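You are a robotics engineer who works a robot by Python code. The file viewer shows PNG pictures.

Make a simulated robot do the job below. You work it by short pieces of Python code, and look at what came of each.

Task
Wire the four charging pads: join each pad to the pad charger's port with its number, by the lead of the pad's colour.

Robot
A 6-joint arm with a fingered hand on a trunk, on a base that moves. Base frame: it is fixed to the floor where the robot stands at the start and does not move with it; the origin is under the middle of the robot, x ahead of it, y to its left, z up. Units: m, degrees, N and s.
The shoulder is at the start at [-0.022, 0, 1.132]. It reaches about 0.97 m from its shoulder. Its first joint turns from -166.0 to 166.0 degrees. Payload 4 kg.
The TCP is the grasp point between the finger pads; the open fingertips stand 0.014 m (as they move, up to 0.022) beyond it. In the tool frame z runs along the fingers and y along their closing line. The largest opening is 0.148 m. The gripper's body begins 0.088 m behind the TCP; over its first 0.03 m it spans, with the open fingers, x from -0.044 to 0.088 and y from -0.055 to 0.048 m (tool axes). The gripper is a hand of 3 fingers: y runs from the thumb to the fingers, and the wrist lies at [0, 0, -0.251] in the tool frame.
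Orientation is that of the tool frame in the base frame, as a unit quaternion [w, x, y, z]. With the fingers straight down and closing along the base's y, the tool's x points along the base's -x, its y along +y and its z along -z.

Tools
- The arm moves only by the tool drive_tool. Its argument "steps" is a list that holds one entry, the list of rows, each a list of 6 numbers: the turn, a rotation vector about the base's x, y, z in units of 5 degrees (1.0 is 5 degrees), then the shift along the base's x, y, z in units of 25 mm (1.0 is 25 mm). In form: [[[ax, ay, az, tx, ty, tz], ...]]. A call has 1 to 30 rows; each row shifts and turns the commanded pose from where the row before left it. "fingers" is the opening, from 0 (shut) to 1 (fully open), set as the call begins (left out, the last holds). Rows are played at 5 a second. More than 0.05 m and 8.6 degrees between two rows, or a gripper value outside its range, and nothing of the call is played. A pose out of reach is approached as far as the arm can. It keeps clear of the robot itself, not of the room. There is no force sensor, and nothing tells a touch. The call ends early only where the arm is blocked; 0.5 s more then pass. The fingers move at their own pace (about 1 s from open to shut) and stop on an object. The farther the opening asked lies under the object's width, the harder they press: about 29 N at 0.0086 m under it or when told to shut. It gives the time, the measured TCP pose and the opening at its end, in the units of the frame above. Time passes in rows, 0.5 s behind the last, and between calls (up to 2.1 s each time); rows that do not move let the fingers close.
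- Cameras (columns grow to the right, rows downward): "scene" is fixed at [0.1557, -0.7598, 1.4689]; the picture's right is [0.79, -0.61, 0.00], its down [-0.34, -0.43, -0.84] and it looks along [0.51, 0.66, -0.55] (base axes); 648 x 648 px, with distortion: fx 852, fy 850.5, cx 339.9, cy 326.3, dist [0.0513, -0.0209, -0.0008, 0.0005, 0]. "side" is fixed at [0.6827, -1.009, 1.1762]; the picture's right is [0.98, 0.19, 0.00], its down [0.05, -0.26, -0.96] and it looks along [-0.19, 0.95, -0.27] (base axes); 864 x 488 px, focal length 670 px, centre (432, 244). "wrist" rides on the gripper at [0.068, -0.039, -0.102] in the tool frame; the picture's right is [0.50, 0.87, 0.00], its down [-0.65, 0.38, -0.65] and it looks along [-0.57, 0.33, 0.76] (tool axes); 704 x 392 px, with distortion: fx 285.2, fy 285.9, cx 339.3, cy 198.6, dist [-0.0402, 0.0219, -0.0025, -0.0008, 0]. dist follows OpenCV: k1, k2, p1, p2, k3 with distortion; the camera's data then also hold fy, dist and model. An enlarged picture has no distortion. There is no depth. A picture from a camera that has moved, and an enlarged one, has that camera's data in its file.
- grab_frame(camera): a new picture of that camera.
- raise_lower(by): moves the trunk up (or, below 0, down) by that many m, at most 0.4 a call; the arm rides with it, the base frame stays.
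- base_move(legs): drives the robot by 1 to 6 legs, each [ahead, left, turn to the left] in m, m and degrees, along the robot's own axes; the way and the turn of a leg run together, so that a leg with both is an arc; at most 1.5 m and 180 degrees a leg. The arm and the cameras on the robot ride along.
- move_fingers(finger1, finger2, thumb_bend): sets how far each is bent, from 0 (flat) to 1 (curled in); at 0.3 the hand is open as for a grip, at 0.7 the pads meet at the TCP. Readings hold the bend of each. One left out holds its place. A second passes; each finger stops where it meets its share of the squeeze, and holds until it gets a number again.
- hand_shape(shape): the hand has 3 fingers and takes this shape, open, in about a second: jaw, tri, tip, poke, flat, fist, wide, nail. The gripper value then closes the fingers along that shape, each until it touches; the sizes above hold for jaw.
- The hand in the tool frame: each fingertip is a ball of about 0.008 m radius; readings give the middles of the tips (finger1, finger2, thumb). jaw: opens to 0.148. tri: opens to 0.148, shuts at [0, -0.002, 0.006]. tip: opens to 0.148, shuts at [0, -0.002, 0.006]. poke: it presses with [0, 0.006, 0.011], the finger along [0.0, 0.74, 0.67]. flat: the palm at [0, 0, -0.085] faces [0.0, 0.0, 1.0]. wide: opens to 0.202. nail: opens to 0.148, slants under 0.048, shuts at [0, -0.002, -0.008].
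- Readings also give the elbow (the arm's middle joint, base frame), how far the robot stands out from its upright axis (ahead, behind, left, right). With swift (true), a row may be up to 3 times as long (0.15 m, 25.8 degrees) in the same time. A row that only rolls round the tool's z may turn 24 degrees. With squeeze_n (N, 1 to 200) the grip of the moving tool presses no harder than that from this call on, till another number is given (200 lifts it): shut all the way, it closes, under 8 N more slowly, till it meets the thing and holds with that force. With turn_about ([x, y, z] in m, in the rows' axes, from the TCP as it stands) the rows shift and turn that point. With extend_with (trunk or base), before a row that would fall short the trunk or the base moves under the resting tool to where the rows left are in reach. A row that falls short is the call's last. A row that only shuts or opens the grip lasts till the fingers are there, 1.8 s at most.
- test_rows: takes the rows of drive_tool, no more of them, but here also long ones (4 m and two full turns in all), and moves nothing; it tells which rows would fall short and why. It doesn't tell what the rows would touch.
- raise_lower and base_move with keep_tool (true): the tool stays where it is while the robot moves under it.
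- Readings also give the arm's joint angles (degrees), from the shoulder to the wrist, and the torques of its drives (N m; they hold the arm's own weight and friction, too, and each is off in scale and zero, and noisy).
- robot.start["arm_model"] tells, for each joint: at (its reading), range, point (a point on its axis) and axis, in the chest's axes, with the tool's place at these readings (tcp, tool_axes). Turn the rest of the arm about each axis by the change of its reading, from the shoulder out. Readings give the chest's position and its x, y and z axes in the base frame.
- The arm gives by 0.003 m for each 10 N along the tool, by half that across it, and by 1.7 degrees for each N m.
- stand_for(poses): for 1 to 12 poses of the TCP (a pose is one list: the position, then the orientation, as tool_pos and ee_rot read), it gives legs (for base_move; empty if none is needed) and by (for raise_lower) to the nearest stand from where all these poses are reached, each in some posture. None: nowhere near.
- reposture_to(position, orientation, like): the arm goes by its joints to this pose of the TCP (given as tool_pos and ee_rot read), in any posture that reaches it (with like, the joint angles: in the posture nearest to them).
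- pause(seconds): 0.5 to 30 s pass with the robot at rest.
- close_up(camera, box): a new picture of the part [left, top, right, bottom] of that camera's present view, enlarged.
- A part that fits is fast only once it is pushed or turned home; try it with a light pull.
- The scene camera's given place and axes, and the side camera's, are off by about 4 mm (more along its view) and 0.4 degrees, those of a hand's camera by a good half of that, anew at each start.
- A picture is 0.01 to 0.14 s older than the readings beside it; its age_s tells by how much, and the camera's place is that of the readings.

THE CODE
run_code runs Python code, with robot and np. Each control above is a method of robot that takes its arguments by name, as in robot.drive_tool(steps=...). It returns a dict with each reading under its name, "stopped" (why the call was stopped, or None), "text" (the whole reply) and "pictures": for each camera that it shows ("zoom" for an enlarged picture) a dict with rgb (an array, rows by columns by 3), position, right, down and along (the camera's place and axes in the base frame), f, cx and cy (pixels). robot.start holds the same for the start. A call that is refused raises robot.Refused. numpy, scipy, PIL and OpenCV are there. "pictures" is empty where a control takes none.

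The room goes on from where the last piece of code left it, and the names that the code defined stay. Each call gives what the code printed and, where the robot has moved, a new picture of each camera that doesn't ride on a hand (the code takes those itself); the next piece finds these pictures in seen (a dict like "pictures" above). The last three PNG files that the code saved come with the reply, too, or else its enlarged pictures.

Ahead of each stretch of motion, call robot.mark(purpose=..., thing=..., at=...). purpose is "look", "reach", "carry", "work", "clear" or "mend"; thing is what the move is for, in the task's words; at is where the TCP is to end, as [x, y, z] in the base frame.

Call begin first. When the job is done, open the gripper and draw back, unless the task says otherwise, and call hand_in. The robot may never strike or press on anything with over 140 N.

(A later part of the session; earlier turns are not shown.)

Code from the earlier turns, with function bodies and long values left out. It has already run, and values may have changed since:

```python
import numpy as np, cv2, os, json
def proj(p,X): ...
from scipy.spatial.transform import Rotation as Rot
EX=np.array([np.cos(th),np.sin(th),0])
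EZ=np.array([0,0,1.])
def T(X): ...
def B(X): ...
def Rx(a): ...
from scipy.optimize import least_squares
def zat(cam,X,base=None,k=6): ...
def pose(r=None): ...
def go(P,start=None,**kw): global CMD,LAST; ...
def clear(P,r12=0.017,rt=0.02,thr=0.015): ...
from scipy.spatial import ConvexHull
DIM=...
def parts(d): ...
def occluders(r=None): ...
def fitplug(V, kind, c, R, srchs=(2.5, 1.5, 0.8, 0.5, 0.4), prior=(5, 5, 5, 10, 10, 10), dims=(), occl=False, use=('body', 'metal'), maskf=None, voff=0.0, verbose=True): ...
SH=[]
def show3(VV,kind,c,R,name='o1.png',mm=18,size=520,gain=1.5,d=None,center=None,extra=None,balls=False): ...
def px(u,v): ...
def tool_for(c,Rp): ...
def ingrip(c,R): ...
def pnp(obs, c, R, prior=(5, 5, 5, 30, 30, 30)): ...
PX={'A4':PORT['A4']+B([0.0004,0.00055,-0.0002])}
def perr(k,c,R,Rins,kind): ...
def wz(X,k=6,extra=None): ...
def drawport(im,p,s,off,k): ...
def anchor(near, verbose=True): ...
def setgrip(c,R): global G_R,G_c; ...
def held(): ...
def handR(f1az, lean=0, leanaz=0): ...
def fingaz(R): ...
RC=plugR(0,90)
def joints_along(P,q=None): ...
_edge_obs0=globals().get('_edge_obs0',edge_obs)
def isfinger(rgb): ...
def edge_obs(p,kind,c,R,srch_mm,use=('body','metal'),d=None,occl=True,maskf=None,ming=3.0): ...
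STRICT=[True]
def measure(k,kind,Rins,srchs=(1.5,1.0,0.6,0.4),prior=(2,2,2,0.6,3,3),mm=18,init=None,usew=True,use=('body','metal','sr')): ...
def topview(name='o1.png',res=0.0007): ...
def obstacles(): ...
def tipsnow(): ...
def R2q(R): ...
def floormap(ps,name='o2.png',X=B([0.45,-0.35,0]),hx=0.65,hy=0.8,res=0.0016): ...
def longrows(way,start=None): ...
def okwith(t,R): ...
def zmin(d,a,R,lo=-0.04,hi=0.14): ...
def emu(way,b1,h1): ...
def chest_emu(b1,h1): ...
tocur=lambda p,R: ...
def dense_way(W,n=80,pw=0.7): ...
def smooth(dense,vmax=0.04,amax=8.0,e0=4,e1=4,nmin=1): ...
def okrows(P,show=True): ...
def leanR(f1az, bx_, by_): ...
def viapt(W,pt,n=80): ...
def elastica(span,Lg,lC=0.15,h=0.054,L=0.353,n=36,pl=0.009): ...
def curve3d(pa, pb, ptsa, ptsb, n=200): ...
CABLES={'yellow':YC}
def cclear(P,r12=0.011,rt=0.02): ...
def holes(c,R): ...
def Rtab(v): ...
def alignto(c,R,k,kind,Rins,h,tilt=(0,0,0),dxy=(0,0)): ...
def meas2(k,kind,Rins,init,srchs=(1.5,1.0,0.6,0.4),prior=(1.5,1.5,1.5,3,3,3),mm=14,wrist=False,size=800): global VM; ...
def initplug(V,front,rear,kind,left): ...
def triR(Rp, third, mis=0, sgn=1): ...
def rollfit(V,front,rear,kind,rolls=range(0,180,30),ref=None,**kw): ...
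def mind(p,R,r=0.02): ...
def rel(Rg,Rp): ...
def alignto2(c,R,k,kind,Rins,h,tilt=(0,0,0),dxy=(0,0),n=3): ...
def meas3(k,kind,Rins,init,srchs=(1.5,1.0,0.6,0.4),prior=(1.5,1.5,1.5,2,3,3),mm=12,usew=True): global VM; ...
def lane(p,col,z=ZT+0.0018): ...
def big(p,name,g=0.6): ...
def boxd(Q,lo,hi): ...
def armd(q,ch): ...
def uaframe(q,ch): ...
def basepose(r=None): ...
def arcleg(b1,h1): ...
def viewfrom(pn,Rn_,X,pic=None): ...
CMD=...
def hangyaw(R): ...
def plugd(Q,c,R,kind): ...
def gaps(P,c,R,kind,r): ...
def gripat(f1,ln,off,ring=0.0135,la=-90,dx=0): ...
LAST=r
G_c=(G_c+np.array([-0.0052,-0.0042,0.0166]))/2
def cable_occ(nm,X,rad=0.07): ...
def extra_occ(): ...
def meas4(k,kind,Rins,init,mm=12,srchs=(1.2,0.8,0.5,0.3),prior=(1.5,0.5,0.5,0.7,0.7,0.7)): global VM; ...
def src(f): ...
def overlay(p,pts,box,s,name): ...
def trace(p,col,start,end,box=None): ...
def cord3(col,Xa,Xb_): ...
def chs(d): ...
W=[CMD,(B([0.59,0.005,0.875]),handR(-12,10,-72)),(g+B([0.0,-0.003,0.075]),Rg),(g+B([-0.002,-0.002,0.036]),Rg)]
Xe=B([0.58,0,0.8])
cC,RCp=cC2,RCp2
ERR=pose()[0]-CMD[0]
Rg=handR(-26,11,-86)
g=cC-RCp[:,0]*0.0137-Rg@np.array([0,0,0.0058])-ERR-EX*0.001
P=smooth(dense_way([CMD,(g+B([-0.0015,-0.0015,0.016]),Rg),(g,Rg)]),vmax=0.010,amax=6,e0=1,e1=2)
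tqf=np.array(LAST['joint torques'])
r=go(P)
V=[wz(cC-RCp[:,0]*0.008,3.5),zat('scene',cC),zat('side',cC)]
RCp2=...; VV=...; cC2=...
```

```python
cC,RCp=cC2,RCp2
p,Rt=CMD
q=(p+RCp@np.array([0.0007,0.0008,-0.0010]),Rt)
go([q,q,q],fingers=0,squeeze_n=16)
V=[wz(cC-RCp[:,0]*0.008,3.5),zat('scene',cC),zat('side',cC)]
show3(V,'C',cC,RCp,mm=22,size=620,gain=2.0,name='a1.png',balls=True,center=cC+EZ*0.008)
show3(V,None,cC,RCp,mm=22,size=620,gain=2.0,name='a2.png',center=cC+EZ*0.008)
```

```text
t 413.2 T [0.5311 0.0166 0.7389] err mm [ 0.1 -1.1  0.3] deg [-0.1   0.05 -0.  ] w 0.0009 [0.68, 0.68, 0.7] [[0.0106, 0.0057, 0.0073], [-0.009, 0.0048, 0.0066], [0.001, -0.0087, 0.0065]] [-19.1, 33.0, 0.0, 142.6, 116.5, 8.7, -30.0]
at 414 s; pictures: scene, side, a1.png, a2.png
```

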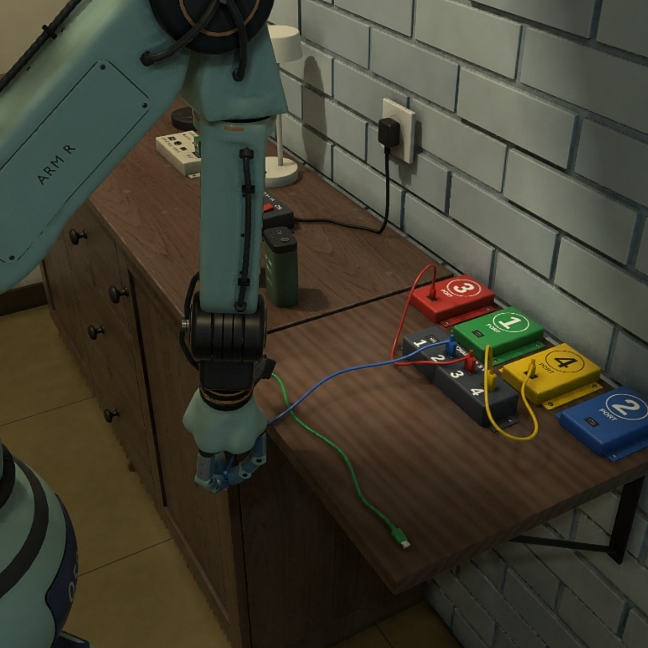

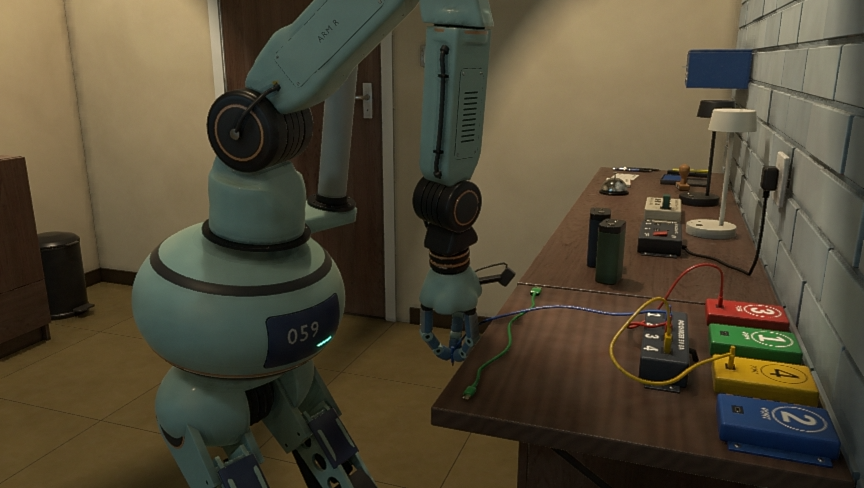

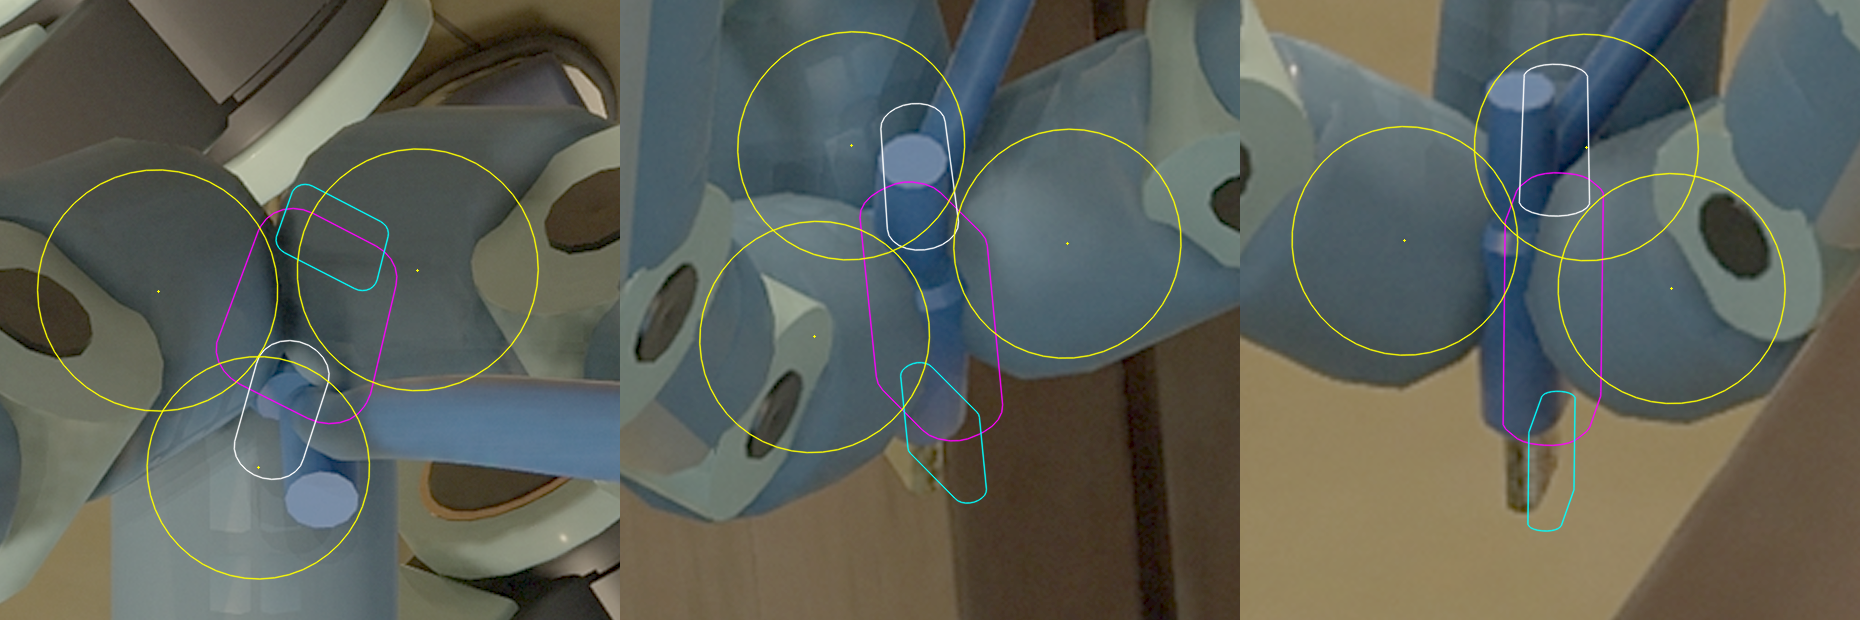

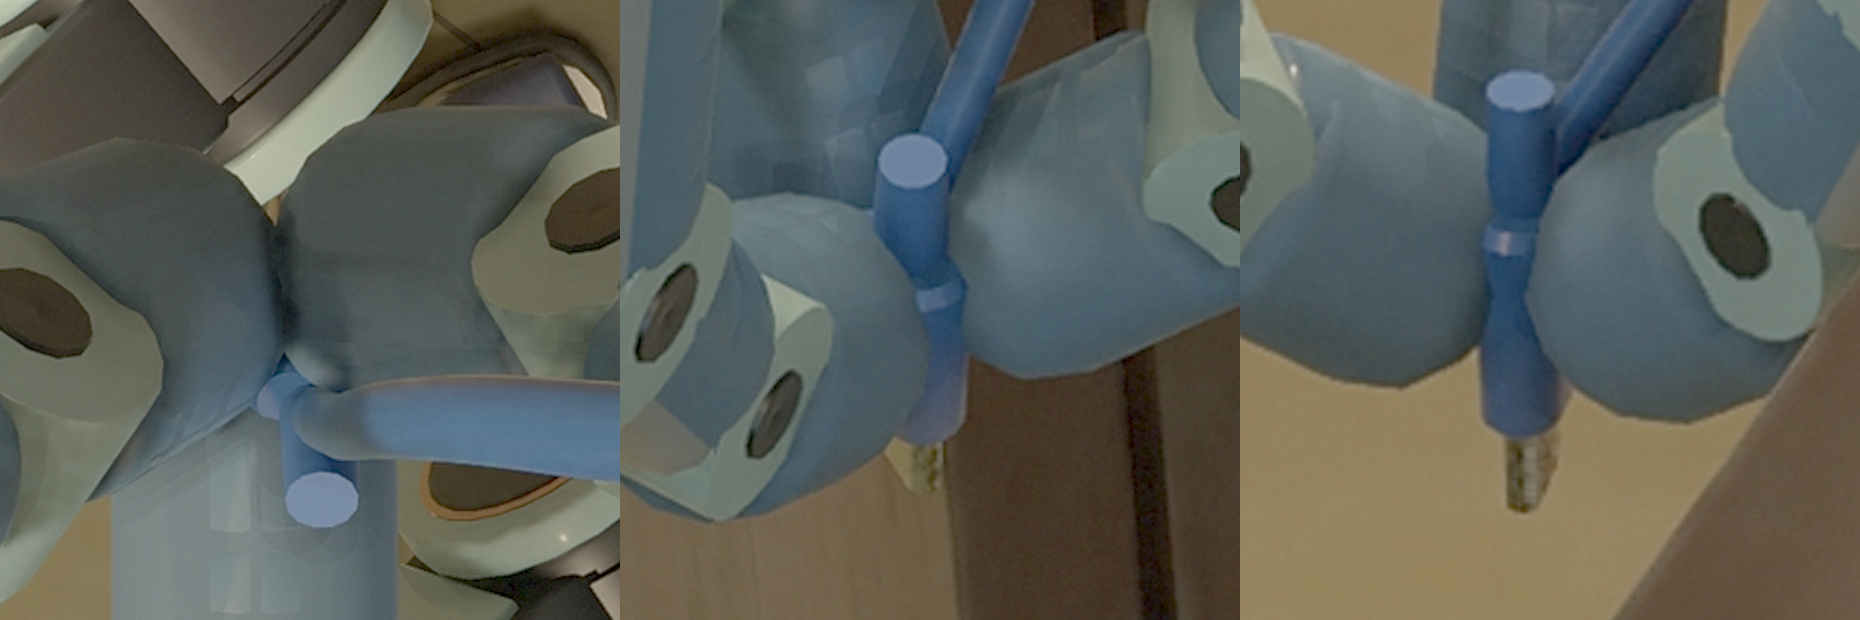

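```python
print(src(pnp));print(src(px))
ob=[((-0.026,0,0),px(322,500)),((-0.026,0,0),px(912,162)),((-0.026,0,0),px(1520,90)),((0.007,-0.0034,0),px(929,486)),((0.007,-0.0034,0),px(1517,507)),((-0.0162,-0.0052,0),px(940,296)),((-0.0162,-0.0052,0),px(1509,240)),((0,-0.0052,0),px(1512,433))]
p,Rt=pose()
c0,R0_=pnp(ob,cC,Rtab((12,0,0))@RCp,prior=(3,3,3,4,15,15))
STRICT[0]=False
c2,R2,d,VV=fitplug(V[1:],'C',c0,R0_,occl=occluders(),srchs=(1.0,0.6,0.4),prior=(1,1,1,5,3,3),use=('body','metal','sr'),voff=1.0);ingrip(c2,R2);print(rel(Rt,R2));STRICT[0]=True
show3([V[0]]+VV,'C',c2,R2,mm=22,size=620,gain=2.0,name='a1.png',balls=True,center=cC+EZ*0.008)
print(((tipsnow()-p)@Rt*1000).round(1))
```

```text
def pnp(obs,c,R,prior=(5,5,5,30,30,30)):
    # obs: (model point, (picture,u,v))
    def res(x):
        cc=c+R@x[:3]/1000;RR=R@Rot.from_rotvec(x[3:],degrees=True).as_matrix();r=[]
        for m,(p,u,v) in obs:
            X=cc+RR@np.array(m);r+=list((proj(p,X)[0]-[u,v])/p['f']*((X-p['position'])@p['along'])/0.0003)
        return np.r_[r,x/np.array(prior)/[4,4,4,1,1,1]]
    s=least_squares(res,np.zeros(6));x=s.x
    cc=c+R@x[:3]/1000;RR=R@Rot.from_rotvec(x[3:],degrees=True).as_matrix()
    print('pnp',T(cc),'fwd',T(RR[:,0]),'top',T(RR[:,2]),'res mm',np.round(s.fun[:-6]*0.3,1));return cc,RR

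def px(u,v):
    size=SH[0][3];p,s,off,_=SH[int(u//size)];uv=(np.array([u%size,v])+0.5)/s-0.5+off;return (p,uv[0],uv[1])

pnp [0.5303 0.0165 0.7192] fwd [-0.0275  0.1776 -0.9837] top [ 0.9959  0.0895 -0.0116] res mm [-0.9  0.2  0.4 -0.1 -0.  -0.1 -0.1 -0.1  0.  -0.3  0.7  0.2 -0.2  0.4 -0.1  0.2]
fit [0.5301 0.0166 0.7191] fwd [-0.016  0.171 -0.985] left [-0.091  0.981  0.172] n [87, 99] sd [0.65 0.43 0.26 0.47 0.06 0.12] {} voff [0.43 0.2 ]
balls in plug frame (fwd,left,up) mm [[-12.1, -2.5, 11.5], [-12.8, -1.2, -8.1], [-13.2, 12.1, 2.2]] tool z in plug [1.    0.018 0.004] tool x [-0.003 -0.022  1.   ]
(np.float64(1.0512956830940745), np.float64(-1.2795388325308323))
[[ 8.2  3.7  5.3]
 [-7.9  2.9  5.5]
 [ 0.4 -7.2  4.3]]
at 414 s; pictures: scene, side, a1.png
```

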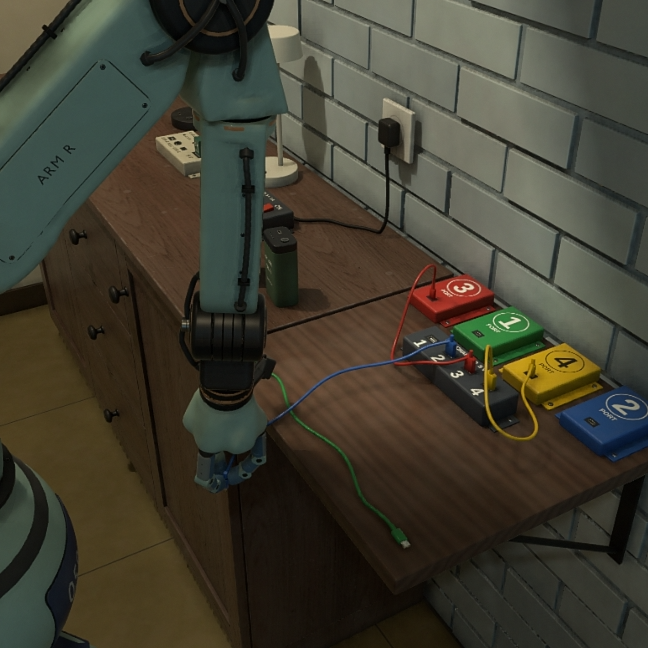

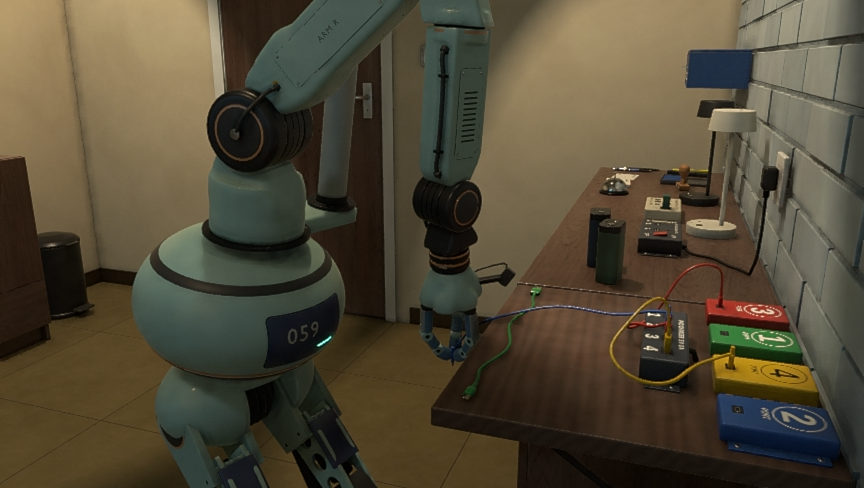

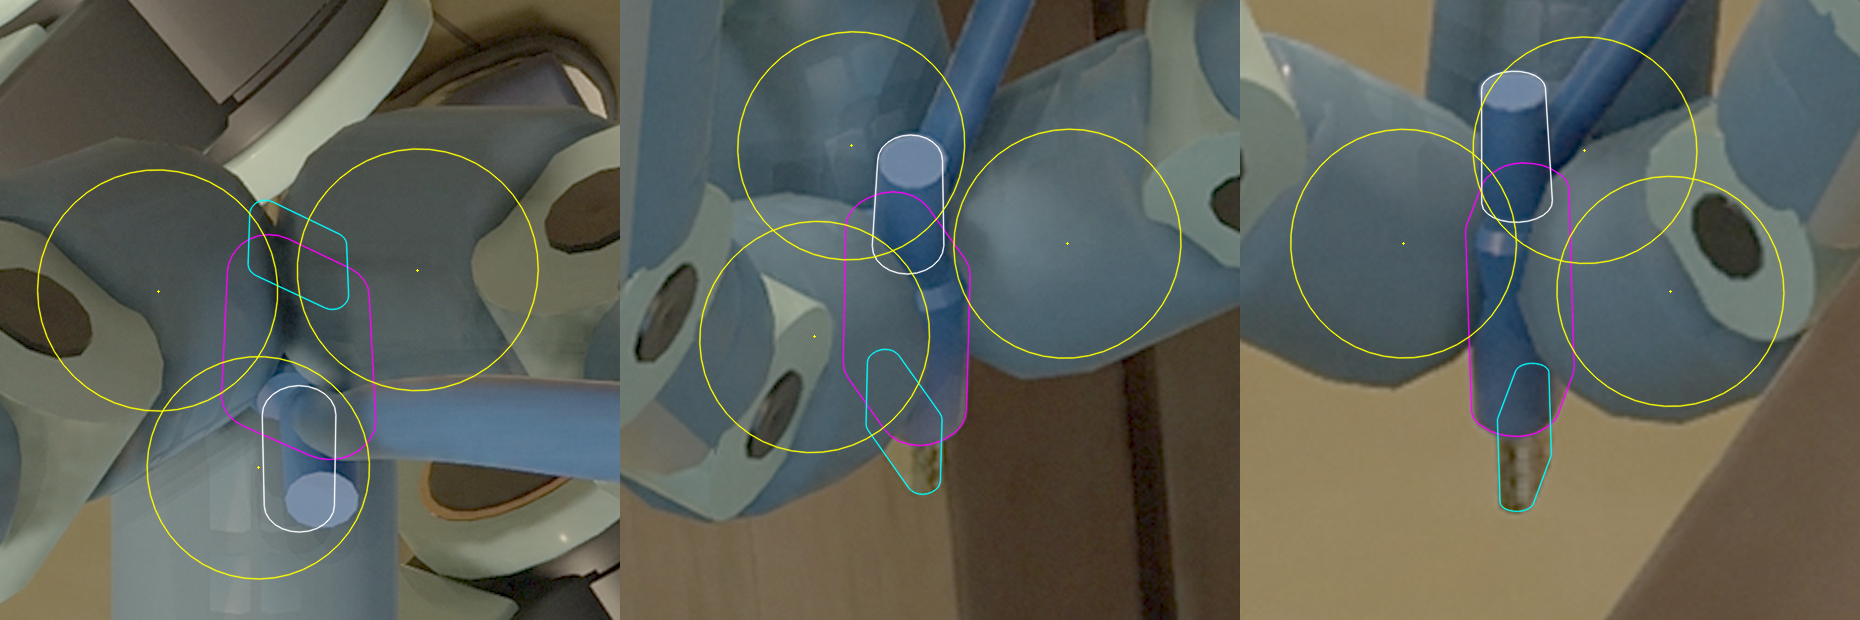

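```python
ERR=pose()[0]-CMD[0]
RC2=RC@Rx(180)
setgrip(c2-ERR,R2)
hov=PX['Cblue']+EZ*(0.007+0.010);tp=tool_for(hov,RC2);print(fingaz(tp[1]),T(tp[1][:,2]))
W=[(B([0.532,0.010,0.765]),handR(-25,11,-84)),(B([0.55,-0.025,0.84]),handR(-14,10,-68)),(B([0.62,-0.13,0.885]),handR(20,6,-60)),(B([0.73,-0.235,0.902]),handR(65,3,-60)),(B([0.84,-0.262,0.892]),handR(113,0,0)),(B([0.904,-0.222,0.866]),handR(143,0)),(hov,tp[1])]
P=smooth(viapt(W,G_c,140),vmax=0.028,amax=8,e0=3,e1=4);okrows(P);clear(P,0.009,0.009,thr=0.02);del CABLES['blue'];cclear(P,0.009,0.009)
print(joints_along(P)[::2].round());print(robot.test_rows(steps=[longrows(P[1::2]+[P[-1]])])['text'][:200])
```

```text
[149, 29, -91] [-0.0048 -0.0196 -0.9998]
30 joints min [ -19.    9.   49.   -2.    8. -101.    0.] max [  5.  55. 144. 112.  68.  56.   0.] step 29.0 every row is in reach
clear: {'table/f1prox': (8.0, 1), 'table/f1mid': (8.0, 1)}
cords: {'yellow': (np.float64(52.7), 'f1mid', 29), 'red': (np.float64(123.4), 'f1prox', 29)}
[[ -19.   32.  143.  112.    8.  -25.    0.]
 [ -19.   25.  144.   69.    9.   17.    0.]
 [ -16.   15.  142.   25.   18.   54.    0.]
 [ -13.   10.  137.   12.   29.   53.    0.]
 [  -7.    9.  131.    8.   36.   38.    0.]
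 [  -2.   11.  124.    6.   39.   20.    0.]
 [   1.   15.  116.    5.   43.    2.    0.]
 [   4.   20.  106.    4.   48.  -15.    0.]
 [   5.   25.   96.    3.   52.  -31.    0.]
 [   5.   30.   86.    2.   55.  -46.    0.]
 [   4.   35.   78.    1.   58.  -61.    0.]
 [   3.   40.   69.    1.   62.  -75.    0.]
 [   0.   46.   59.    0.   66.  -89.    0.]
 [  -3.   52.   51.   -1.   68.  -99.    0.]
 [  -4.   54.   49.   -2.   67. -101.    0.]]
every row is in reach
fingertips at the last pose, as now bent (base frame): [[0.868, -0.332, 0.853], [0.884, -0.335, 0.853], [0.874, -0.343, 0.854]]
at 414 s; pictures: scene, side
```

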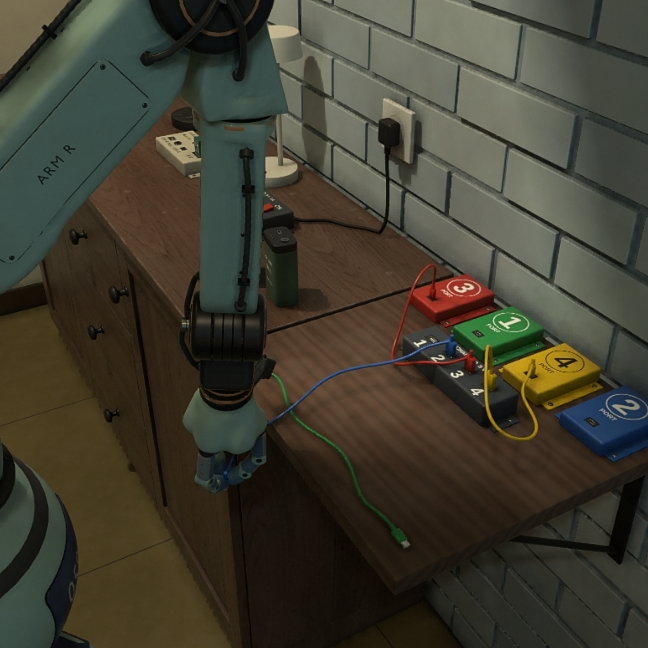

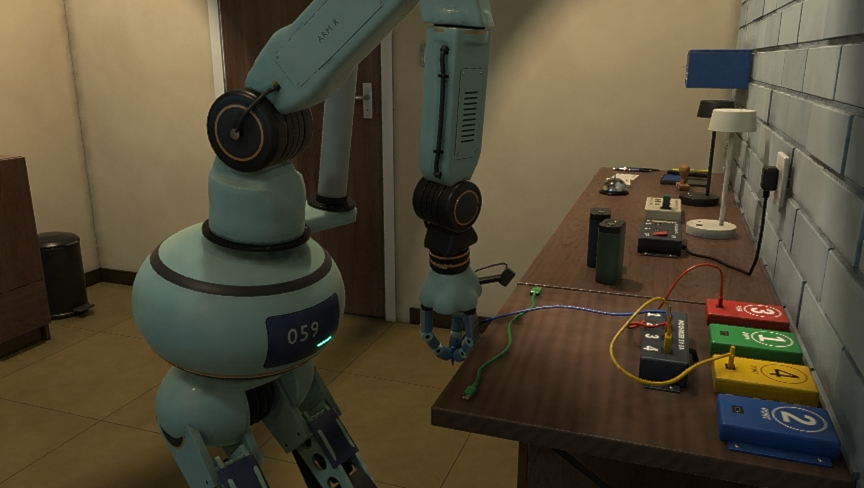

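```python
robot.mark(purpose='carry',thing='blue lead: small plug to the blue pad',at=list(map(float,tp[0])))
go(P)
c,R=held();V=[zat('scene',c),zat('side',c),wz(c,3.5,anchor(PX['Cblue']))]
show3(V,'C',c,R,mm=22,size=620,center=c,gain=1.9,extra=lambda im,p,s,off:drawport(im,p,s,off,'Cblue'),name='a1.png')
```

```text
t 420.0 T [ 0.9139 -0.2051  0.8575] err mm [-0.2  1.2 -1.1] deg [ 0.07  0.   -0.  ] w 0.0022 [0.7, 0.7, 0.72] [[0.0077, 0.003, 0.0055], [-0.0081, 0.0023, 0.0044], [-0.0004, -0.0053, 0.0036]] [-4.6, 55.2, 0.0, 47.7, -2.2, 67.7, -101.5]
anchor ['d4', 'nCyel'] [-1.   -0.54 -2.19 -2.   -0.65 -0.18] res 0.04
at 420 s; pictures: scene, side, a1.png
```

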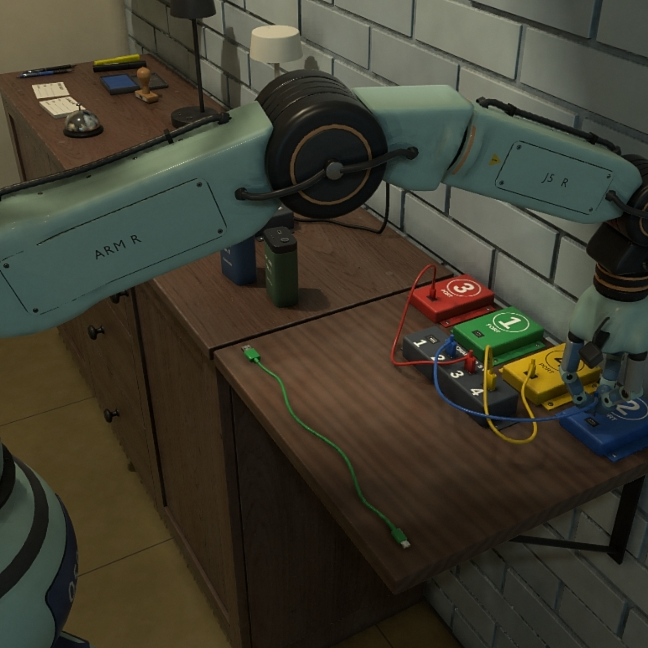

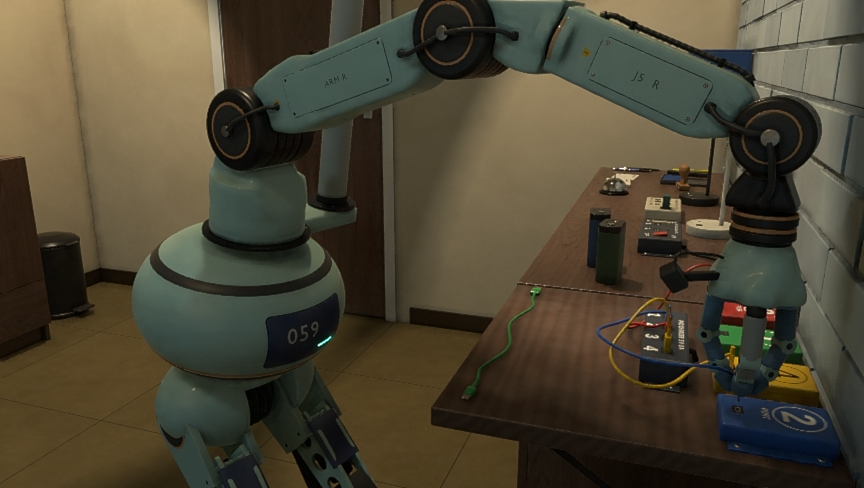

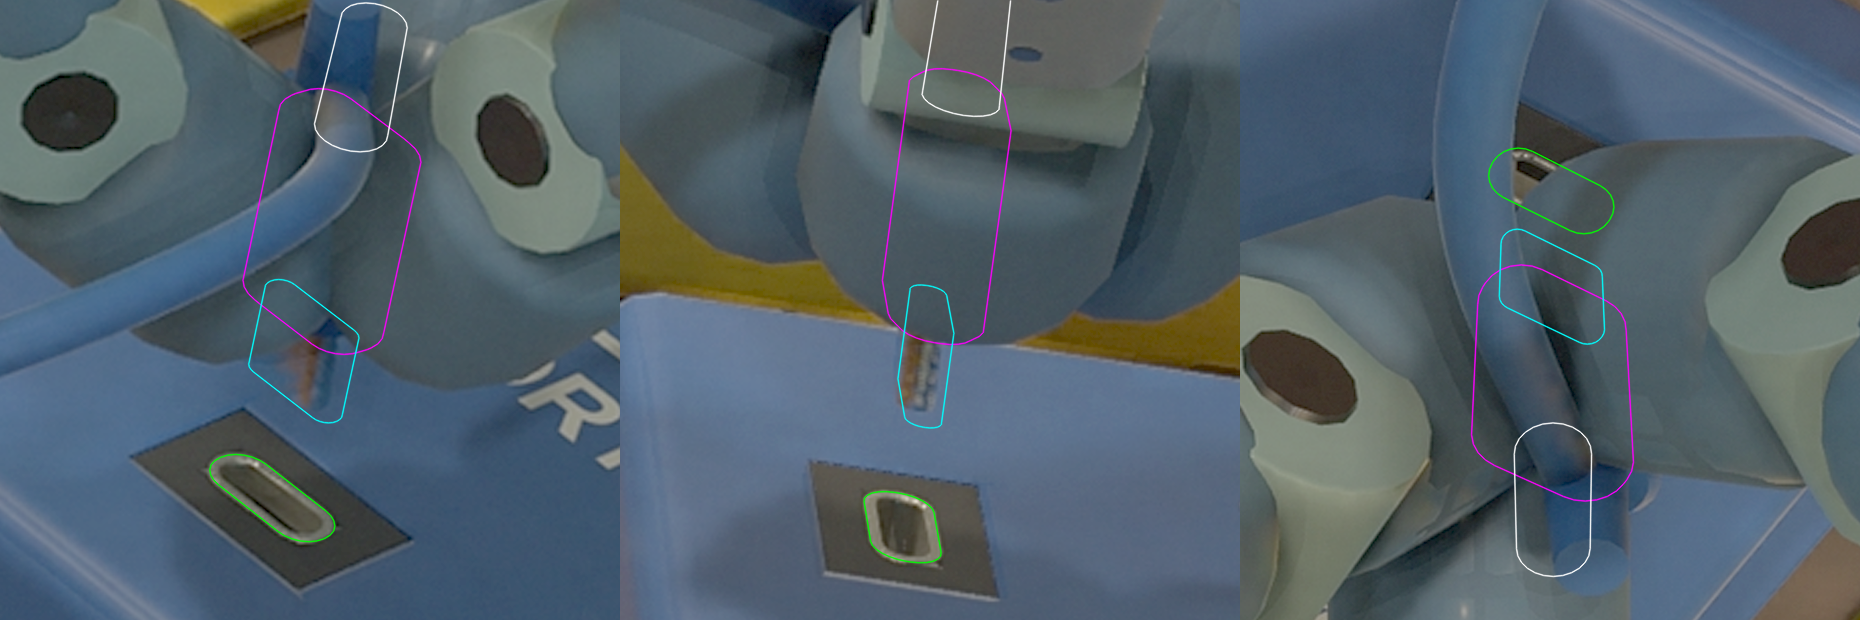

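```python
Vh=V
show3(V[:2],None,c,R,mm=7,size=800,center=c+R[:,0]*0.003,gain=2.3,name='a2.png')
SH_tip=list(SH)
show3([V[0],V[2]],None,c,R,mm=10,size=800,center=c-R[:,0]*0.021,gain=2.3,name='a3.png')
SH_sr=list(SH)
print(src(fitplug));print(src(_edge_obs0))
```

```text
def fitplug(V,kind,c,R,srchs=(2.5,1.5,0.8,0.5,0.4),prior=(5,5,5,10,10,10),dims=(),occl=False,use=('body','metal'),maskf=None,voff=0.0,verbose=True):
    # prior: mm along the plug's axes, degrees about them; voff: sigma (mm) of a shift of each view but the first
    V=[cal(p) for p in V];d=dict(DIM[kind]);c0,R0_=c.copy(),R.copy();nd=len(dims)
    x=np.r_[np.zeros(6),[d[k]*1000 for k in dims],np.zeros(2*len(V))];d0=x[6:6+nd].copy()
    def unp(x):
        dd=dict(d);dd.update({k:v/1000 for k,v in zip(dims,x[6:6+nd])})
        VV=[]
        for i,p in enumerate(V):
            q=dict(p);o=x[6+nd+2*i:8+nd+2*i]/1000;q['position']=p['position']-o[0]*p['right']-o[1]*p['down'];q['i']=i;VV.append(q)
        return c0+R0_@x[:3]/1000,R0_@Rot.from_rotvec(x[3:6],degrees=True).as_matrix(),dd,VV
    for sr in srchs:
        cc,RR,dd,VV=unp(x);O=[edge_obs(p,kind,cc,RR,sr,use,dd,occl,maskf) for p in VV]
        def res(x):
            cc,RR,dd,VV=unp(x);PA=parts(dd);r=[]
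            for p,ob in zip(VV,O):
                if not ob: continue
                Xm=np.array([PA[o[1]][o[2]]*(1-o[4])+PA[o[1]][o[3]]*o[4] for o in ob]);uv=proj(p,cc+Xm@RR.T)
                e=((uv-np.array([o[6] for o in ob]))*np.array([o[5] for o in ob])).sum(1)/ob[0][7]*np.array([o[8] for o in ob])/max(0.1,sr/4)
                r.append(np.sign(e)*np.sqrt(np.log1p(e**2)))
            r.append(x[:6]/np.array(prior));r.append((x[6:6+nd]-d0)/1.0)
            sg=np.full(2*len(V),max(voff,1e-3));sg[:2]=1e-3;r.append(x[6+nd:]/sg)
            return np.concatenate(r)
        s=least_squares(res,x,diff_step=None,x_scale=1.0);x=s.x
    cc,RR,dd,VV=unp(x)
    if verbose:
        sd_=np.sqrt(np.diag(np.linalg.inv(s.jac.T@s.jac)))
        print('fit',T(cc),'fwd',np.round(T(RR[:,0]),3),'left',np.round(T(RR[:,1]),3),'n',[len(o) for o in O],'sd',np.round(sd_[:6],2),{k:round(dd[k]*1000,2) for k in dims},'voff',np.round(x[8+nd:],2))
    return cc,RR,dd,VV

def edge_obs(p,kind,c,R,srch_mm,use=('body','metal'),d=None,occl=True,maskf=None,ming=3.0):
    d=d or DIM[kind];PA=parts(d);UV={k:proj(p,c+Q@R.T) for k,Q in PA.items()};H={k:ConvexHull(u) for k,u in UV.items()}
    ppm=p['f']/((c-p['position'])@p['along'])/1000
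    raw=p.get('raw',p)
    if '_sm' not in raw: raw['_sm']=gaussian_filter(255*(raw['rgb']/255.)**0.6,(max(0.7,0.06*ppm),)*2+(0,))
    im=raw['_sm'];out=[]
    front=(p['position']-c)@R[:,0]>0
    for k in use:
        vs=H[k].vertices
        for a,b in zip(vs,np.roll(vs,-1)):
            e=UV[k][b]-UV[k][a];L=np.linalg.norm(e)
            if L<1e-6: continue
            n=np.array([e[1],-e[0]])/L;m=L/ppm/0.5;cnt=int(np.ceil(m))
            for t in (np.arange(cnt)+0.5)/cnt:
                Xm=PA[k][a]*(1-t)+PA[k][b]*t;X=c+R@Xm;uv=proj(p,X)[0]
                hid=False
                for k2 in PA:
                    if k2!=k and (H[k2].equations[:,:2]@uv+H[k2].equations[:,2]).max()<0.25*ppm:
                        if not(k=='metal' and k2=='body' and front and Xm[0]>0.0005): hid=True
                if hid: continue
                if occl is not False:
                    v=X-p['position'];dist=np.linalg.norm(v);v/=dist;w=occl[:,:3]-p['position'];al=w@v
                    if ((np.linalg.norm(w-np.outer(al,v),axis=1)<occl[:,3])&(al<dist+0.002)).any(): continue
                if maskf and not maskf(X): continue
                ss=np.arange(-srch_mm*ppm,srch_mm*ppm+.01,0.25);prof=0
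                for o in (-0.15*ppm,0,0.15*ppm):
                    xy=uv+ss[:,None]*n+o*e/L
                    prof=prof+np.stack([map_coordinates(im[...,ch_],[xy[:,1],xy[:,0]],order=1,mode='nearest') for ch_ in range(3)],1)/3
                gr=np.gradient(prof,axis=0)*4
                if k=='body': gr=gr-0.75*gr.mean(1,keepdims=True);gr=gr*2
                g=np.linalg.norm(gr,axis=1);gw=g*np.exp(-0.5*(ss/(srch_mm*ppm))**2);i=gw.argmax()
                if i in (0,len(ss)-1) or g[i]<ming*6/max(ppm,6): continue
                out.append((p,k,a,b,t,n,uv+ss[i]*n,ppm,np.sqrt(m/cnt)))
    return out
at 420 s; pictures: a2.png, a3.png
```

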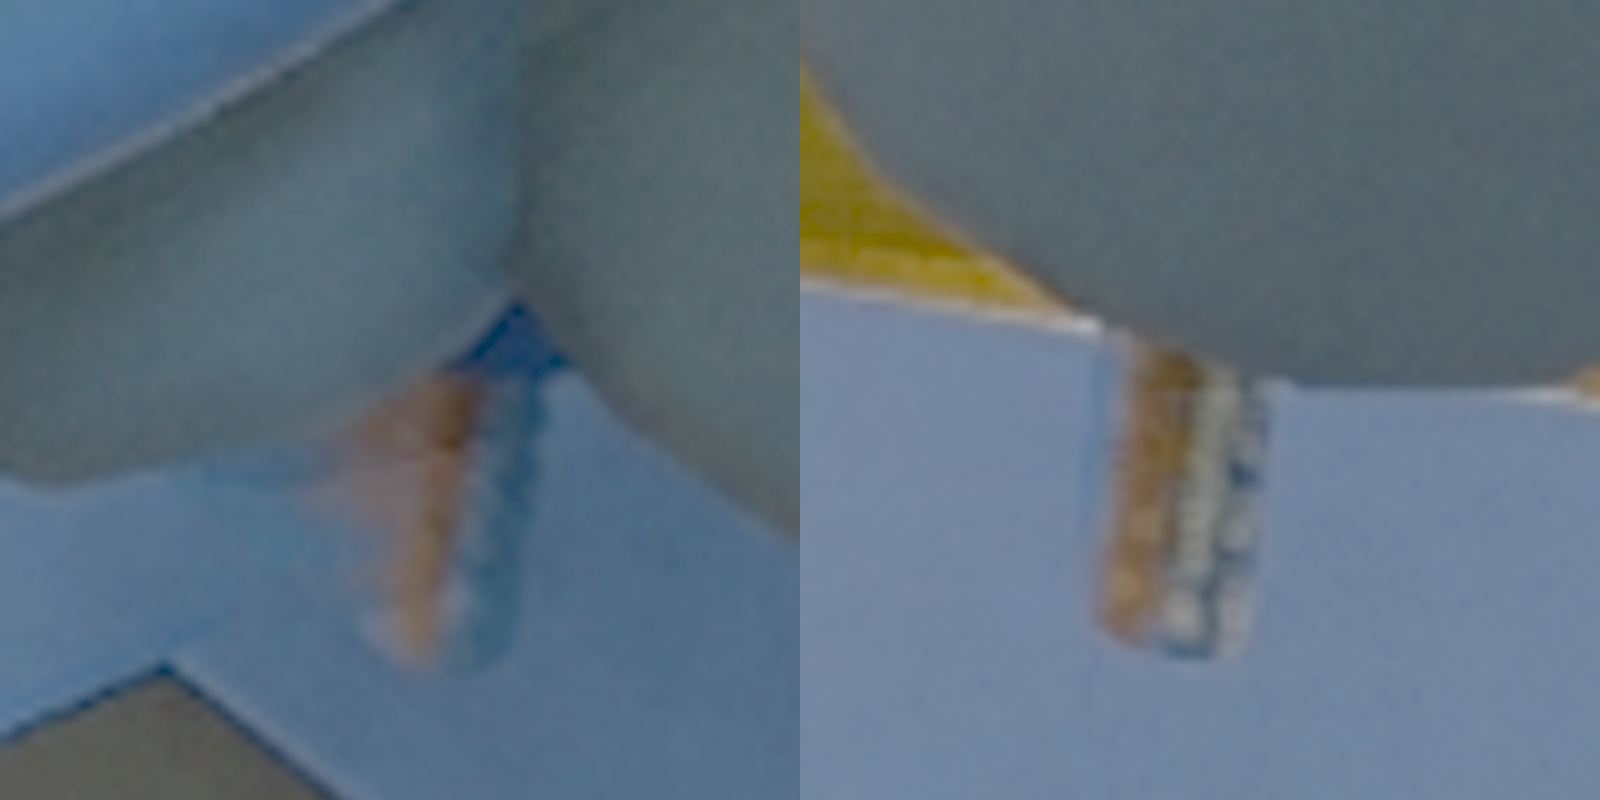

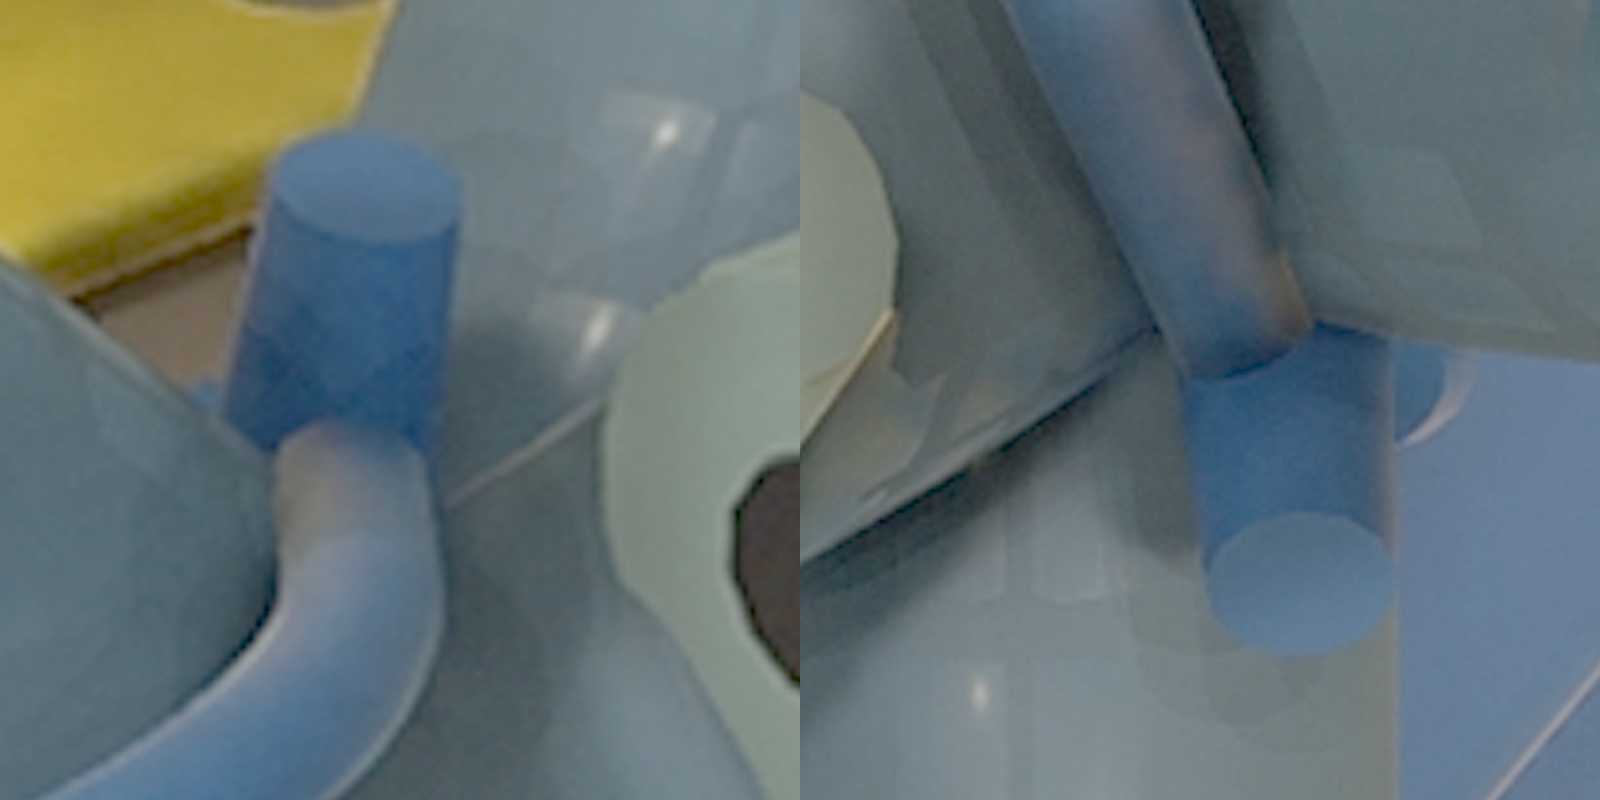

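```python
def silfit(sil,pts,c,R,kind,prior=(3,3,3,3,3,3),sg=0.08,sp=0.25):
    PA=parts(DIM[kind])
    def unp(x): return c+R@x[:3]/1000,R@Rot.from_rotvec(x[3:],degrees=True).as_matrix()
    def res(x):
        cc,RR=unp(x);r=[];cache={}
        for part,(p,u,v) in sil:
            key=(id(p),part)
            if key not in cache: cache[key]=ConvexHull(proj(p,cc+PA[part]@RR.T)).equations
            E=cache[key];ppm=p['f']/((cc-p['position'])@p['along'])/1000
            r.append((E[:,:2]@[u,v]+E[:,2]).max()/ppm/sg)
        for m,(p,u,v) in pts:
            X=cc+RR@np.array(m);r+=list((proj(p,X)[0]-[u,v])/p['f']*((X-p['position'])@p['along'])*1000/sp)
        return np.r_[r,x/np.array(prior)]
    s=least_squares(res,np.zeros(6),diff_step=None);cc,RR=unp(s.x)
    print('silfit',T(cc),'res',np.round(s.fun[:-6],1),'sd',np.round(np.sqrt(np.diag(np.linalg.inv(s.jac.T@s.jac))),2));return cc,RR
SH[:]=SH_tip
sil=[('metal',px(*u)) for u in ((550,390),(535,510),(514,630),(492,662),(455,674),(415,667),(368,640),(1097,350),(1084,470),(1098,620),(1140,648),(1200,660),(1243,645),(1262,510),(1274,395))]+[('body',px(*u)) for u in ((465,368),(520,378),(572,366))]
SH[:]=SH_sr
pts=[((-0.026,0,0),px(367,186))]
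sil+=[('sr',px(*u)) for u in ((270,195),(226,410),(461,200),(440,440))]
c1,R1=silfit(sil,pts,c,R,'C',prior=(3,3,3,1.5,2,2));ingrip(c1,R1);perr('Cblue',c1,R1,RC2,'C')
pts2=pts+[((-0.026,0,0),px(1303,584))]
c1b,R1b=silfit(sil,pts2,c,R,'C',prior=(3,3,3,1.5,2,2));ingrip(c1b,R1b);perr('Cblue',c1b,R1b,RC2,'C')
show3(V[:2],'C',c1,R1,mm=7,size=800,center=c+R[:,0]*0.003,gain=2.3,name='a2.png')
show3([V[0],V[2]],'C',c1,R1,mm=10,size=800,center=c-R[:,0]*0.021,gain=2.3,name='a3.png')
```

```text
silfit [ 0.9148 -0.2016  0.8395] res [-1.1  0.3  0.4 -0.1  0.6  0.5  0.8  0.2 -0.7 -0.5  0.   0.3  0.1 -0.  -1.1 -1.5  0.  -0.3  0.8  0.5 -1.   3.2  0.5 -0.6] sd [0.06 0.06 0.05 0.58 0.39 0.37]
balls in plug frame (fwd,left,up) mm [[-12.3, 1.3, 8.7], [-13.5, 1.8, -7.1], [-14.0, 9.5, 0.4]] tool z in plug [ 1.    -0.029 -0.006] tool x [0.007 0.02  1.   ]
tip minus port mm [-0.38  1.03 10.5 ] turn off deg [-2.7  0.7 -2.4]
silfit [ 0.9148 -0.2016  0.8395] res [-1.1  0.3  0.4 -0.1  0.6  0.5  0.8  0.2 -0.7 -0.5  0.   0.3  0.1 -0.  -1.  -1.6 -0.  -0.4  0.7  0.5 -0.9  3.3  0.4 -0.5 -0.7  0.4] sd [0.06 0.06 0.04 0.58 0.32 0.3 ]
balls in plug frame (fwd,left,up) mm [[-12.3, 1.3, 8.7], [-13.5, 1.8, -7.1], [-14.0, 9.5, 0.4]] tool z in plug [ 1.    -0.028 -0.005] tool x [0.006 0.019 1.   ]
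tip minus port mm [-0.38  1.03 10.5 ] turn off deg [-2.7  0.6 -2.4]
at 420 s; pictures: a2.png, a3.png
```

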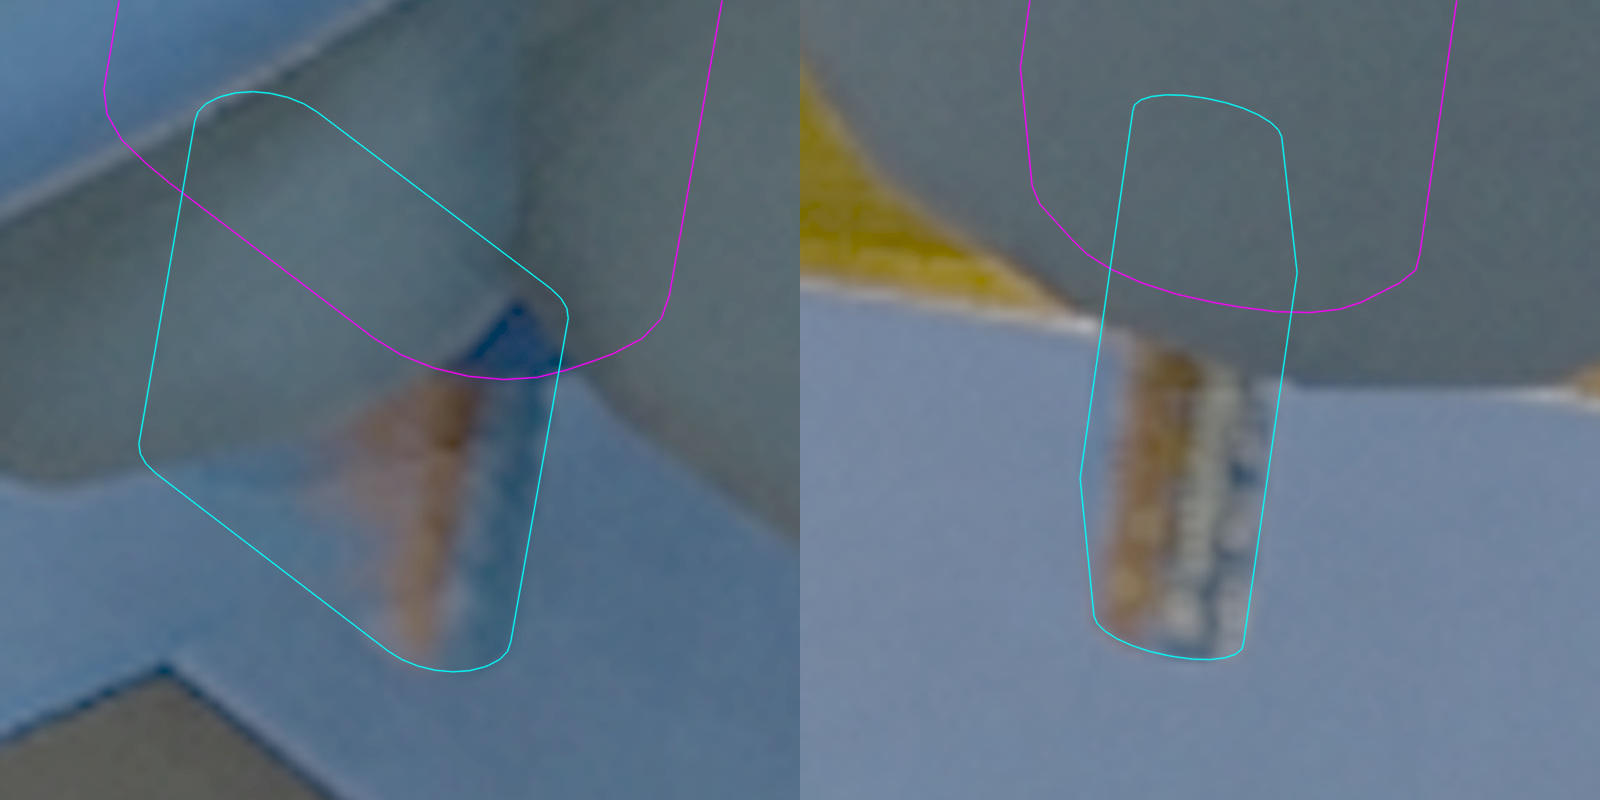

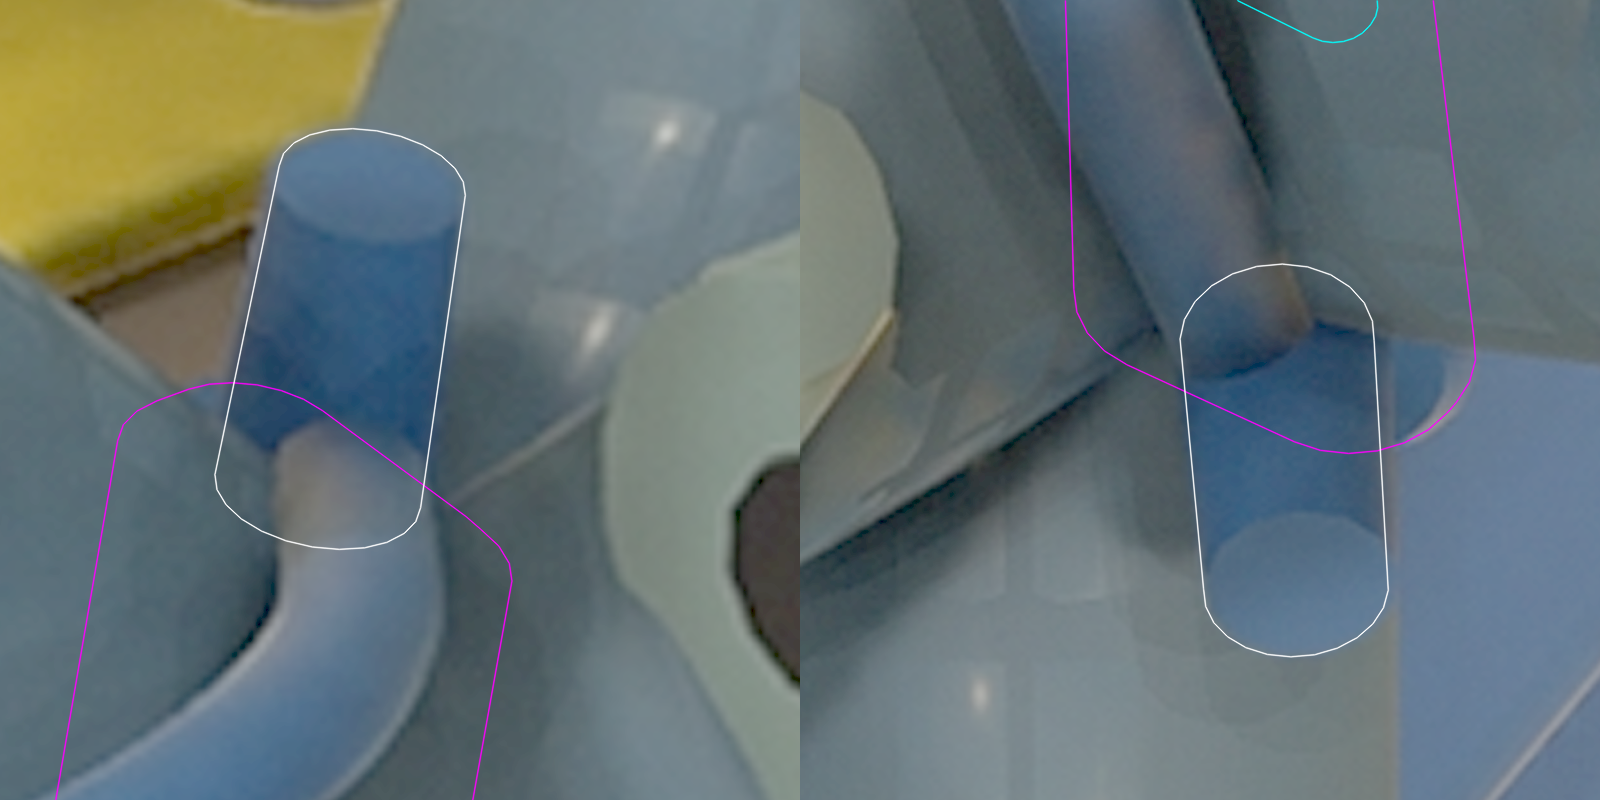

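```python
c,R=c1b,R1b
P,pred=alignto2(c,R,'Cblue','C',RC2,0.0016,tilt=(-2.7,0.2,0),n=4);okrows(P)
robot.mark(purpose='work',thing='blue lead: small plug into the blue pad',at=list(map(float,P[-1][0]-EZ*0.0085)))
go(P);tqf=np.array(LAST['joint torques'])
def lookC(k,c,R,mm=7):
    global V,SH_tip,SH_sr
    X=PX[k]+EZ*0.002
    V=[zat('scene',X+EZ*0.01),zat('side',X),wz(X+EZ*0.015,4,anchor(PX[k],verbose=False))]
    show3([V[0],V[2]],'C',c,R,mm=10,size=700,center=c-R[:,0]*0.021,gain=2.3,name='a3.png');SH_sr=list(SH)
    show3(V[:2],'C',c,R,mm=mm,size=800,center=X,gain=2.3,name='a1.png',extra=lambda im,p,s,off:drawport(im,p,s,off,k))
    show3(V[:2],None,c,R,mm=mm,size=800,center=X,gain=2.3,name='a2.png');SH_tip=list(SH)
lookC('Cblue',*pred)
```

```text
4 joints min [  -5.   55.   49.   -2.   66. -104.    0.] max [  -5.   55.   49.   -2.   67. -102.    0.] step 1.0 every row is in reach
t 421.0 T [ 0.9147 -0.2079  0.8499] err mm [ 0.2 -0.6  0.3] deg [-0.23  0.11  0.01] w 0.0022 [0.7, 0.7, 0.72] [[0.0077, 0.003, 0.0055], [-0.0081, 0.0023, 0.0044], [-0.0004, -0.0053, 0.0036]] [-4.5, 55.4, 0.0, 48.6, -2.3, 66.1, -103.8]
at 421 s; pictures: scene, side, a3.png, a1.png, a2.png
```

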